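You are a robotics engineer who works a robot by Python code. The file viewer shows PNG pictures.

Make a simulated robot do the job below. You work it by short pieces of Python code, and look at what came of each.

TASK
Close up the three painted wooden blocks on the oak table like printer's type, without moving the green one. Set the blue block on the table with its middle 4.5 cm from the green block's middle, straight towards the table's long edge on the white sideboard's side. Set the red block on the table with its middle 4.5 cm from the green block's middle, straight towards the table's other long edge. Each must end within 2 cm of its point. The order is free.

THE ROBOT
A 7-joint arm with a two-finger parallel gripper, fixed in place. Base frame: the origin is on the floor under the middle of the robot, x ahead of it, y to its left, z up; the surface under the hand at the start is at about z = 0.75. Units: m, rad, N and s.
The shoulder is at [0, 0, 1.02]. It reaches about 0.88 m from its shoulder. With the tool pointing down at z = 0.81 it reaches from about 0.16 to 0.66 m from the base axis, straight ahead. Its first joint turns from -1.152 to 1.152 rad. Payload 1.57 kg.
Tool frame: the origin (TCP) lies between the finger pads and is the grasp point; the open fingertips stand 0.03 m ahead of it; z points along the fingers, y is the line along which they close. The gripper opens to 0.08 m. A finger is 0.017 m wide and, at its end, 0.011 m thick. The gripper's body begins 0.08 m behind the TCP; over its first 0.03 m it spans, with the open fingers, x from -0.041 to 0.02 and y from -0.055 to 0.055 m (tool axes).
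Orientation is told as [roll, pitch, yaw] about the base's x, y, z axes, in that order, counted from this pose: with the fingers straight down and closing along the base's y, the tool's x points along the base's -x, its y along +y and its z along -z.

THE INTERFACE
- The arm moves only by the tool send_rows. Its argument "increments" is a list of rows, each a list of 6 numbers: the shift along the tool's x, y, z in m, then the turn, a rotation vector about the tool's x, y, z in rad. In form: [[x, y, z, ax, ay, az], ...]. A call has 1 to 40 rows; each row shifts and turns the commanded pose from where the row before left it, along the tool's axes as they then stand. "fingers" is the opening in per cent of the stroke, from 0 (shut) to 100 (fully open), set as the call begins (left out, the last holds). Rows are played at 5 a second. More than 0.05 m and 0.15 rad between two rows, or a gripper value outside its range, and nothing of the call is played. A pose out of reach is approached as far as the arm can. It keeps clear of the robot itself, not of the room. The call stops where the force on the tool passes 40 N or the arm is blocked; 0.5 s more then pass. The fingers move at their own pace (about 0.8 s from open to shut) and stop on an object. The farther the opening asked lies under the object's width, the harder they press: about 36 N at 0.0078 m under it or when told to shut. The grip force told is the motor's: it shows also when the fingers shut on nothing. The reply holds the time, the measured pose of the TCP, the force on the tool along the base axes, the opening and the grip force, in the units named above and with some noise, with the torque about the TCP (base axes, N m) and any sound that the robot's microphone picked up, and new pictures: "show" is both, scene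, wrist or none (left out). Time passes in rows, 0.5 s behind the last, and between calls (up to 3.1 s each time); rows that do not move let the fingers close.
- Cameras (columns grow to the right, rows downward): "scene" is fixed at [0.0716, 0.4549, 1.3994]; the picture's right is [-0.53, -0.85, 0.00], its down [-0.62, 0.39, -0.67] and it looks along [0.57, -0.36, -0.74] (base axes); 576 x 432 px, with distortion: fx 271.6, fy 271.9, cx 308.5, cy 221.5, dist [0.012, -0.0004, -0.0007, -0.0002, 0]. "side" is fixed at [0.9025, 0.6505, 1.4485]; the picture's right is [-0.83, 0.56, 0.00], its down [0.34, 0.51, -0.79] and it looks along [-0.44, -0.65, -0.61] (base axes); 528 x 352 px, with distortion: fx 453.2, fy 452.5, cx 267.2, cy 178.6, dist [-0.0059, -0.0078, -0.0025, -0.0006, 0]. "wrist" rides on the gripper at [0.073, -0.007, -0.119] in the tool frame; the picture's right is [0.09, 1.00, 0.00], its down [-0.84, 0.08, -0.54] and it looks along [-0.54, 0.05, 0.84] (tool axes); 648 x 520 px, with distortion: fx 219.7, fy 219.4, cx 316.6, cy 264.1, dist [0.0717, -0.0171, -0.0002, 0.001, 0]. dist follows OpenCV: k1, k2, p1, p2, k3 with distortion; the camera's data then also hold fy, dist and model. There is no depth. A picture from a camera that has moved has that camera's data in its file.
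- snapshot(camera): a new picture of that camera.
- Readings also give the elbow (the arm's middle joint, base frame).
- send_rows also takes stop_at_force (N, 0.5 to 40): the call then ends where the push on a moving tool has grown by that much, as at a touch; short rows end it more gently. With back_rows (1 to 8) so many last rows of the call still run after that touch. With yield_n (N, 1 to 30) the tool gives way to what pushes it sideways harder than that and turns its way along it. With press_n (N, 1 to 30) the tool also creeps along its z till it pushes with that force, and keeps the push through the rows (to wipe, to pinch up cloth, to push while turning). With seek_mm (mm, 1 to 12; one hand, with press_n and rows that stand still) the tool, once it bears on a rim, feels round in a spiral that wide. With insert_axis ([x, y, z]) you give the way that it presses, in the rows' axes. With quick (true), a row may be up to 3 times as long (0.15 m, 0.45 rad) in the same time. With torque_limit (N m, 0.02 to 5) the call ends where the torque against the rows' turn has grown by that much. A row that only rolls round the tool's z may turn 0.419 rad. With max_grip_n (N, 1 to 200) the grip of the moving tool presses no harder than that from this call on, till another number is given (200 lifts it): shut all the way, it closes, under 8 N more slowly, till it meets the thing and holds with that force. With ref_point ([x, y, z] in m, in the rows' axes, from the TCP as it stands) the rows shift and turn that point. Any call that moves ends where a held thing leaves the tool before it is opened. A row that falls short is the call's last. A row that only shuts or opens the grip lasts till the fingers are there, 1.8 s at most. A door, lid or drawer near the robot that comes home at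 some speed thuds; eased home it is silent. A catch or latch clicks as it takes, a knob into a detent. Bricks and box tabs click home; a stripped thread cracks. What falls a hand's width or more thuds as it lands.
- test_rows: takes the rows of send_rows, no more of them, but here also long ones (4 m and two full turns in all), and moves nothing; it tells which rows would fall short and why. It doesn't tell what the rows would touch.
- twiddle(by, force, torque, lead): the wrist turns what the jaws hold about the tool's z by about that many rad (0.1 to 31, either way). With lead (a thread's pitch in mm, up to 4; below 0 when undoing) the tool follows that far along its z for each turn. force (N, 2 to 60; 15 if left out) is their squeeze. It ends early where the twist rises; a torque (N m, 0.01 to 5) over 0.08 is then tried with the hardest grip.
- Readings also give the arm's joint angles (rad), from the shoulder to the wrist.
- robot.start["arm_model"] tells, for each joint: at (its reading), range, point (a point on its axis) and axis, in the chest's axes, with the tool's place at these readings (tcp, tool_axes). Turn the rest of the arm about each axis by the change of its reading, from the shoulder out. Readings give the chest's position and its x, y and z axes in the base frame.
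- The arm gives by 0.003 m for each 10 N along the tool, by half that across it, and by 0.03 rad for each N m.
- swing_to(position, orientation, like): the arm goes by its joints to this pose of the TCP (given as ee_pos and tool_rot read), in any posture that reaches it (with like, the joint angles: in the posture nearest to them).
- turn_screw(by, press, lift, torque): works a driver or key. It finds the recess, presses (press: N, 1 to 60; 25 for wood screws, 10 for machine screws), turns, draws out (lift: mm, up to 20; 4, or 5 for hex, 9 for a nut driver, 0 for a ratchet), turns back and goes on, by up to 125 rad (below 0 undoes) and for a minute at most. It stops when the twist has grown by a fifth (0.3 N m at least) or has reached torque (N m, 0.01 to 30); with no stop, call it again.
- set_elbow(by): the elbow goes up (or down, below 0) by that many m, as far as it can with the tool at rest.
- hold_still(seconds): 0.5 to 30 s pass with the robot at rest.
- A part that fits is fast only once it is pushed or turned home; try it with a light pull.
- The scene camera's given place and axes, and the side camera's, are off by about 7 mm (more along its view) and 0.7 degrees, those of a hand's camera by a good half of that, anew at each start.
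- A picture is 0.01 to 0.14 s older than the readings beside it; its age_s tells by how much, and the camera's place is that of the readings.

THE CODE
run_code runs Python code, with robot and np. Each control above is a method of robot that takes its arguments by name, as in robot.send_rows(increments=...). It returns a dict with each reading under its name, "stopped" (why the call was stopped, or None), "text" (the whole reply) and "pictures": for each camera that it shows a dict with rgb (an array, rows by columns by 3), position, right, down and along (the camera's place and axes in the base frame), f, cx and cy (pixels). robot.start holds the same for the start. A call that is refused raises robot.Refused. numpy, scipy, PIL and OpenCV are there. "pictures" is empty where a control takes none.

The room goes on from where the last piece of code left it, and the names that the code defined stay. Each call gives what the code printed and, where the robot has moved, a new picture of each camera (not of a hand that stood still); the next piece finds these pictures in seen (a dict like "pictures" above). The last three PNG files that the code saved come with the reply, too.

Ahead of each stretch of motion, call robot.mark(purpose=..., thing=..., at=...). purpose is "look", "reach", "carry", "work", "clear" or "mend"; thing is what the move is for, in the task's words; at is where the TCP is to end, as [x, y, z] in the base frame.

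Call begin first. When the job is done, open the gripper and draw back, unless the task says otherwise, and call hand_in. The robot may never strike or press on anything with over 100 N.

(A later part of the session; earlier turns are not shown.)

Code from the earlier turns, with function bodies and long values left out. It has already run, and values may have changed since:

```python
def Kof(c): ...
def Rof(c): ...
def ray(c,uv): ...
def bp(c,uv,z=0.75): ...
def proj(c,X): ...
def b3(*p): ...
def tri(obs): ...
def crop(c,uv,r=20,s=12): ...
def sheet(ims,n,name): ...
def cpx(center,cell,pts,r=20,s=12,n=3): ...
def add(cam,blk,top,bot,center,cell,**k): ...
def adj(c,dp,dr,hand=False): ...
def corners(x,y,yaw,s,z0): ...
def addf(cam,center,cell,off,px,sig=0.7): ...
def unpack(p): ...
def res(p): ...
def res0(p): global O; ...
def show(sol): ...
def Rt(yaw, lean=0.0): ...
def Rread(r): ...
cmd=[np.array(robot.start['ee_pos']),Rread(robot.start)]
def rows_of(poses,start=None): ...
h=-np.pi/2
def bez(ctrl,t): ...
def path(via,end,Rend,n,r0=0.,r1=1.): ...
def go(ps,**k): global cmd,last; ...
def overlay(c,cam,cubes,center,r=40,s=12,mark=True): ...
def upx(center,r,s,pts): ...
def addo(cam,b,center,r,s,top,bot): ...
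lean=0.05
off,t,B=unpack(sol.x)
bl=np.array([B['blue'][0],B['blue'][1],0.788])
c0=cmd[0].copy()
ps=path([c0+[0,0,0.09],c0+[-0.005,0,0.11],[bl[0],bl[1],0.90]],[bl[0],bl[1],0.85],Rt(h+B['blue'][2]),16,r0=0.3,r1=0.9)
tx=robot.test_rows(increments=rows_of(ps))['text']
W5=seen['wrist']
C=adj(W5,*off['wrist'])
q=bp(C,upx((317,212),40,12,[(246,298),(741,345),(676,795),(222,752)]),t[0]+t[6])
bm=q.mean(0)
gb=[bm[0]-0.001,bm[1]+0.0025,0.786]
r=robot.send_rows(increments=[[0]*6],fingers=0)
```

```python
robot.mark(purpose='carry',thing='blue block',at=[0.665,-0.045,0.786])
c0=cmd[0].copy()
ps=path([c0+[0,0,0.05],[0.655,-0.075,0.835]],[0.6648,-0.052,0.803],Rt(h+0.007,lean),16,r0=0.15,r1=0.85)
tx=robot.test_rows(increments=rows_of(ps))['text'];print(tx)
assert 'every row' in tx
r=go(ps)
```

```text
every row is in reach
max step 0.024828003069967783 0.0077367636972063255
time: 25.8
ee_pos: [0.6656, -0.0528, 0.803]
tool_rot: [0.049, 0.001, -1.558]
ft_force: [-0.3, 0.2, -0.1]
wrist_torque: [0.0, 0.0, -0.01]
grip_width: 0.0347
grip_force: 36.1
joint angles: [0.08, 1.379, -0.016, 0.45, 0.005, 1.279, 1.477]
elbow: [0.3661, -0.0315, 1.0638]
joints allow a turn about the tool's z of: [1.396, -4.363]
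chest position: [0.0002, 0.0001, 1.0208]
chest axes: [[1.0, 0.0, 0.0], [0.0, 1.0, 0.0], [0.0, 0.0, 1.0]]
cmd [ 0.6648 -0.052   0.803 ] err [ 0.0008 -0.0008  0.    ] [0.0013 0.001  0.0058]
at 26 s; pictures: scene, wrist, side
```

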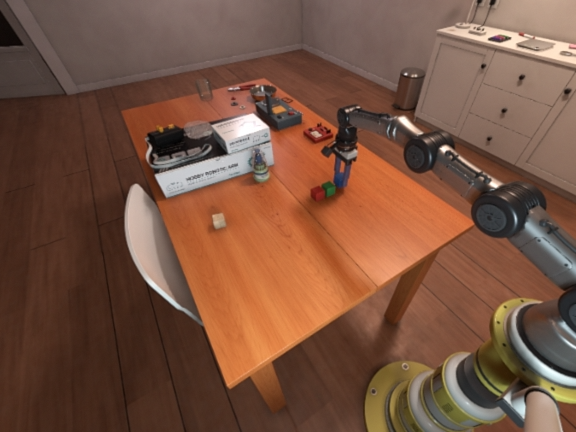

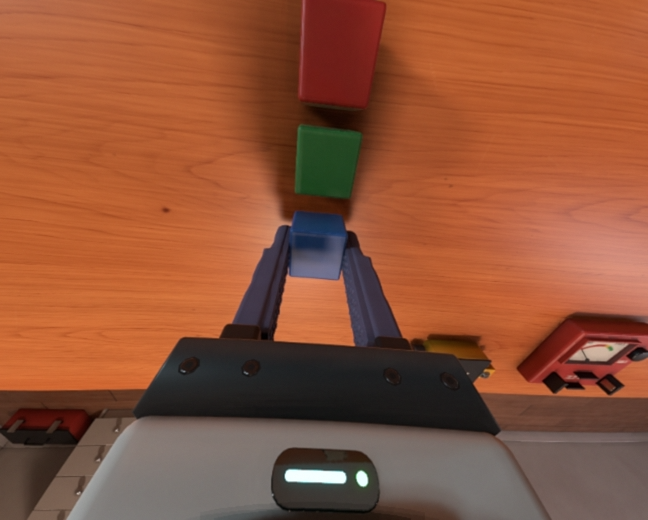

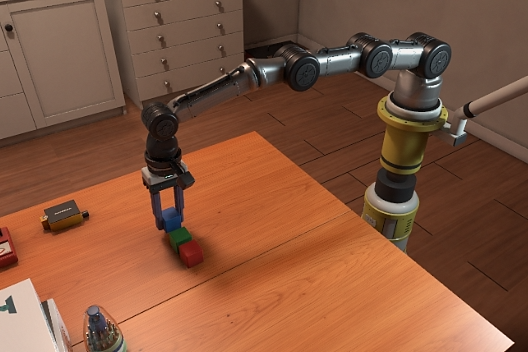

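```python
W6=seen['wrist'];C=adj(W6,*off['wrist'])
overlay(W6,'wrist',[B['green'],B['green']+[0,0.045,0]],(325,195),r=100,s=6).save('o1.png')
```

```text
at 26 s; pictures: o1.png
```

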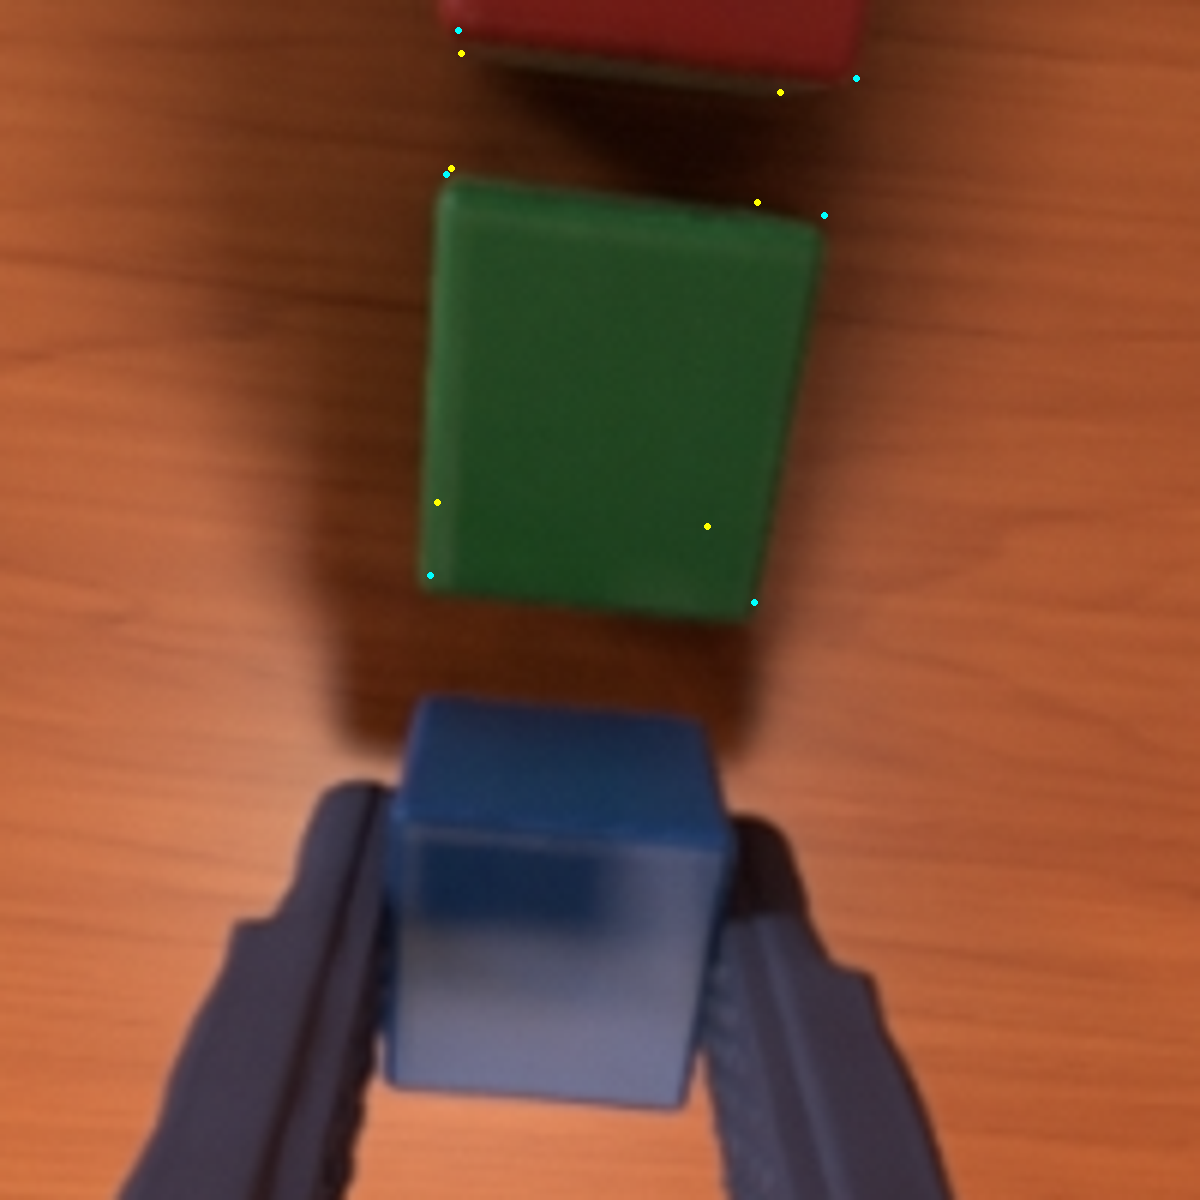

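```python
gq=bp(C,upx((325,195),100,6,[(438,180),(828,225),(754,623),(418,590)]),t[0]+t[6]).mean(0)
bq=bp(C,upx((325,195),100,6,[(388,808),(737,838),(688,1110),(383,1088)]),t[0]+t[6]+0.803-0.7854).mean(0)
bq[0]+=0.0175*0.05
d=gq[:2]+[0,-0.045]-bq[:2];print(gq,bq,d)
assert abs(d[0])<0.004 and 0.003<d[1]<0.011
e=np.array([cmd[0][0]+d[0],cmd[0][1]+d[1],0.7858])
r=go(path([[e[0],e[1],0.797]],e,cmd[1],5))
```

```text
[ 0.6664 -0.0014  0.7833] [ 0.6662 -0.0548  0.8009] [0.0002 0.0084]
max step 0.00588675813201485 1.1031971065432503e-16
time: 26.9
ee_pos: [0.6662, -0.0455, 0.7856]
tool_rot: [0.05, 0.001, -1.559]
ft_force: [-0.2, -0.4, 1.4]
wrist_torque: [0.02, 0.07, -0.01]
grip_width: 0.0347
grip_force: 36.1
joint angles: [0.068, 1.401, -0.009, 0.443, 0.003, 1.255, 1.489]
elbow: [0.3661, -0.0263, 1.0543]
joints allow a turn about the tool's z of: [1.396, -4.363]
chest position: [0.0002, 0.0001, 1.0208]
chest axes: [[1.0, 0.0, 0.0], [0.0, 1.0, 0.0], [0.0, 0.0, 1.0]]
cmd [ 0.665  -0.0436  0.7858] err [ 0.0012 -0.0019 -0.0002] [0.0013 0.     0.0048]
at 27 s; pictures: scene, wrist, side
```

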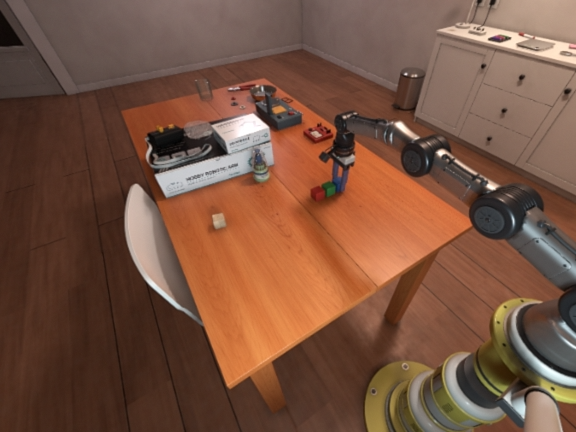

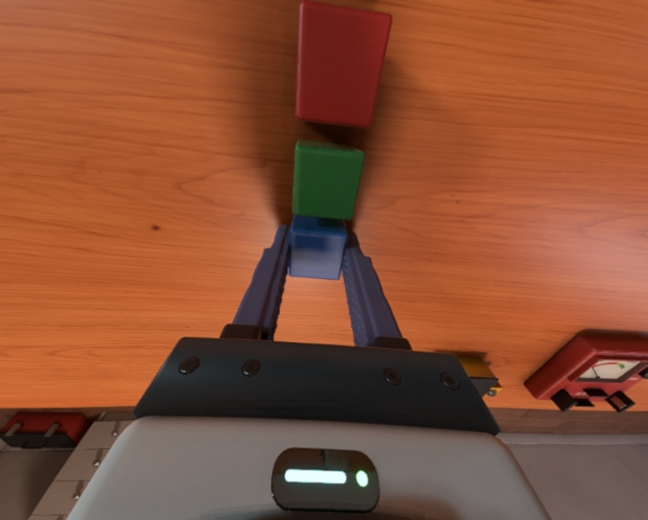

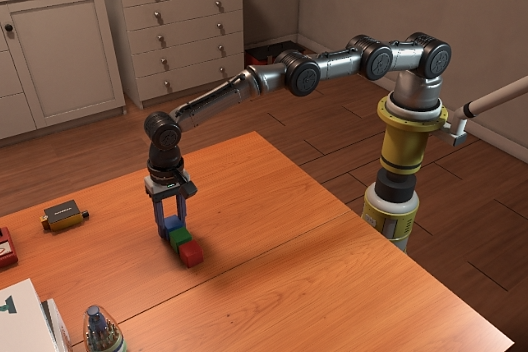

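```python
c0=cmd[0].copy();e=[0.60,-0.045,0.94]
ps=path([c0+[-0.003,0,0.08],c0+[-0.006,0,0.11]],e,Rt(h,0.0),10,r0=0.45,r1=1)
print(np.array([p[0] for p in ps]))
tx=robot.test_rows(increments=rows_of(ps))['text'];print(tx)
assert 'every row' in tx
robot.mark(purpose='clear',thing='blue block',at=e)
r=robot.send_rows(increments=[[0]*6],fingers=100);print(r['grip_width'])
assert r['grip_width']>0.06
r=go(ps)
```

```text
[[ 0.6648 -0.0436  0.7907]
 [ 0.6643 -0.0436  0.8041]
 [ 0.6631 -0.0436  0.8238]
 [ 0.6606 -0.0436  0.8476]
 [ 0.6547 -0.0437  0.8729]
 [ 0.6436 -0.044   0.8964]
 [ 0.6287 -0.0443  0.9151]
 [ 0.6143 -0.0447  0.9286]
 [ 0.6039 -0.0449  0.937 ]
 [ 0.6    -0.045   0.94  ]]
every row is in reach
0.0798
max step 0.0260229698439462 0.013503799795002281
time: 30.1
ee_pos: [0.6005, -0.0463, 0.94]
tool_rot: [0.003, 0.003, -1.564]
ft_force: [-0.6, -0.2, -1.1]
wrist_torque: [0.0, 0.01, 0.03]
grip_width: 0.0798
grip_force: 0.0
joint angles: [0.079, 0.902, 0.086, 0.855, 0.003, 1.297, 1.485]
elbow: [0.3152, -0.0265, 1.2098]
joints allow a turn about the tool's z of: [1.396, -4.363]
chest position: [0.0002, 0.0001, 1.0208]
chest axes: [[1.0, 0.0, 0.0], [0.0, 1.0, 0.0], [0.0, 0.0, 1.0]]
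cmd [ 0.6   -0.045  0.94 ] err [ 0.0005 -0.0013  0.    ] [ 0.003  -0.003   0.0068]
at 30 s; pictures: scene, wrist, side
```

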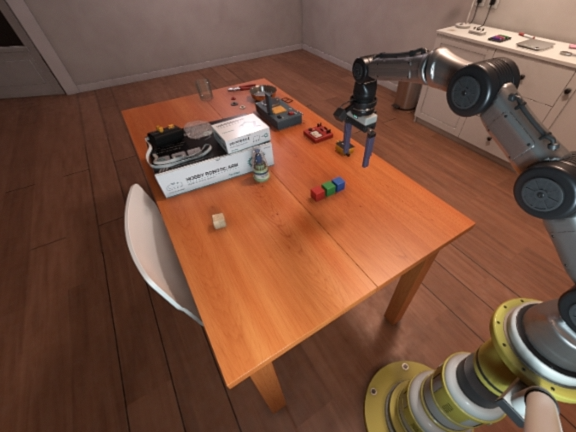

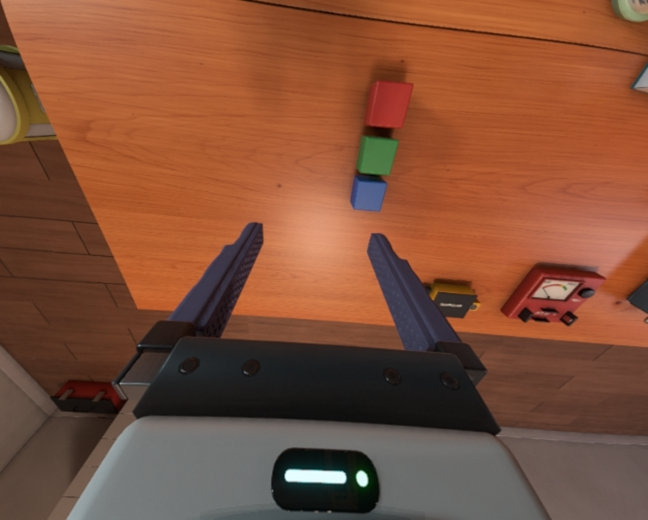

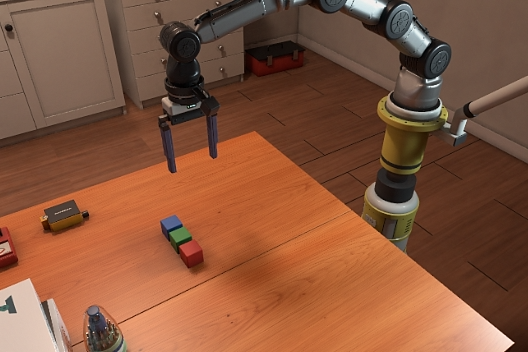

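```python
cs=[B['green']+[0,k*0.045,0] for k in(-1,0,1)]
overlay(seen['side'],'side',cs,(182,241),r=40,s=12).save('o1.png')
overlay(seen['wrist'],'wrist',cs,(381,146),r=75,s=7).save('o2.png')
```

```text
at 30 s; pictures: o1.png, o2.png
```

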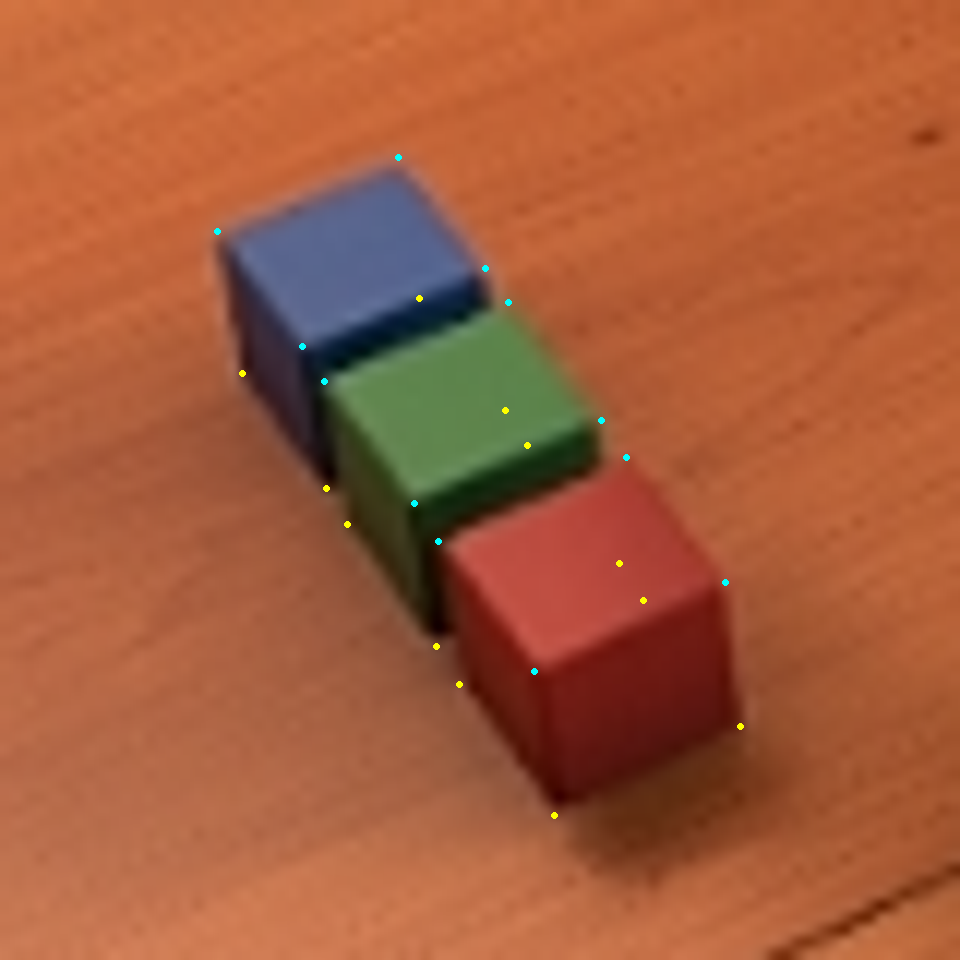

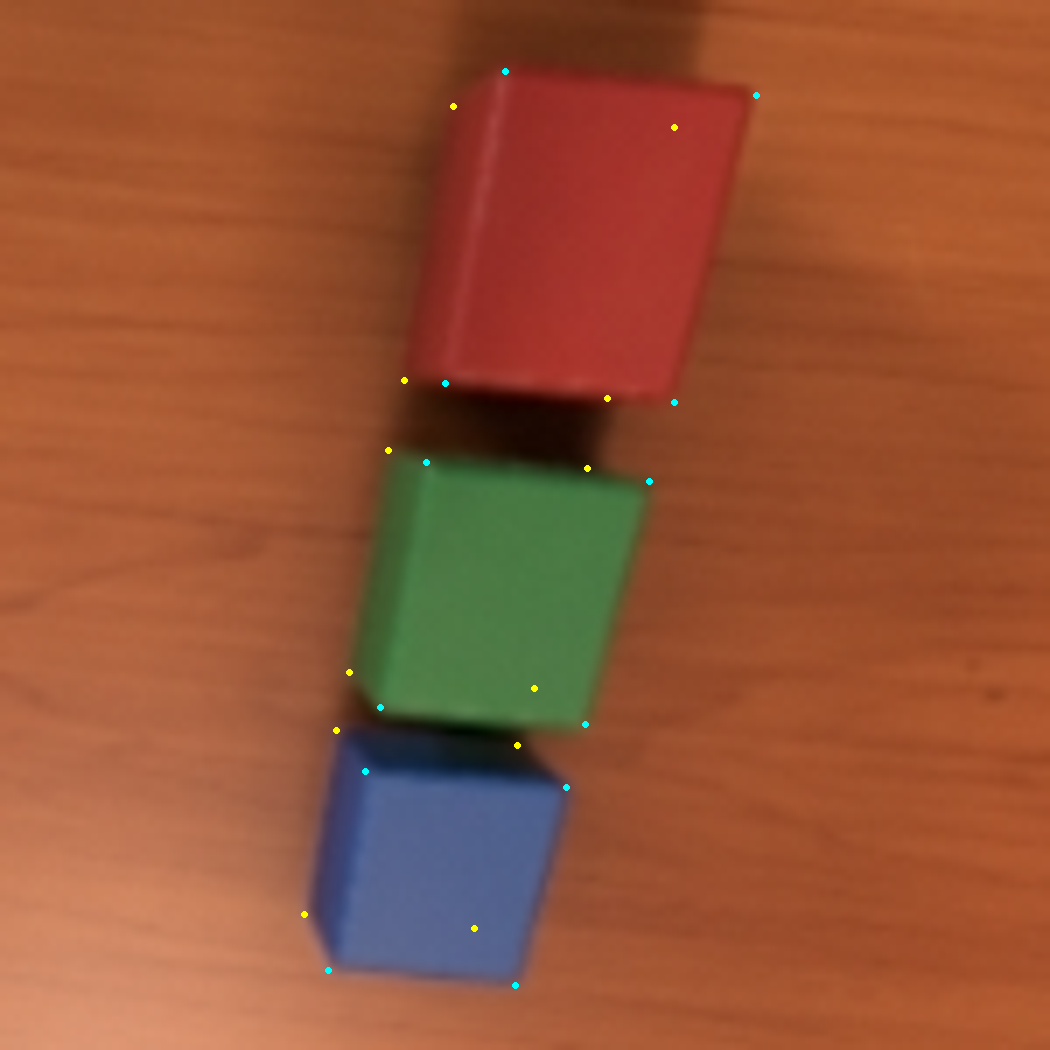

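Request:
hand_in()

```text
Handed in.
```

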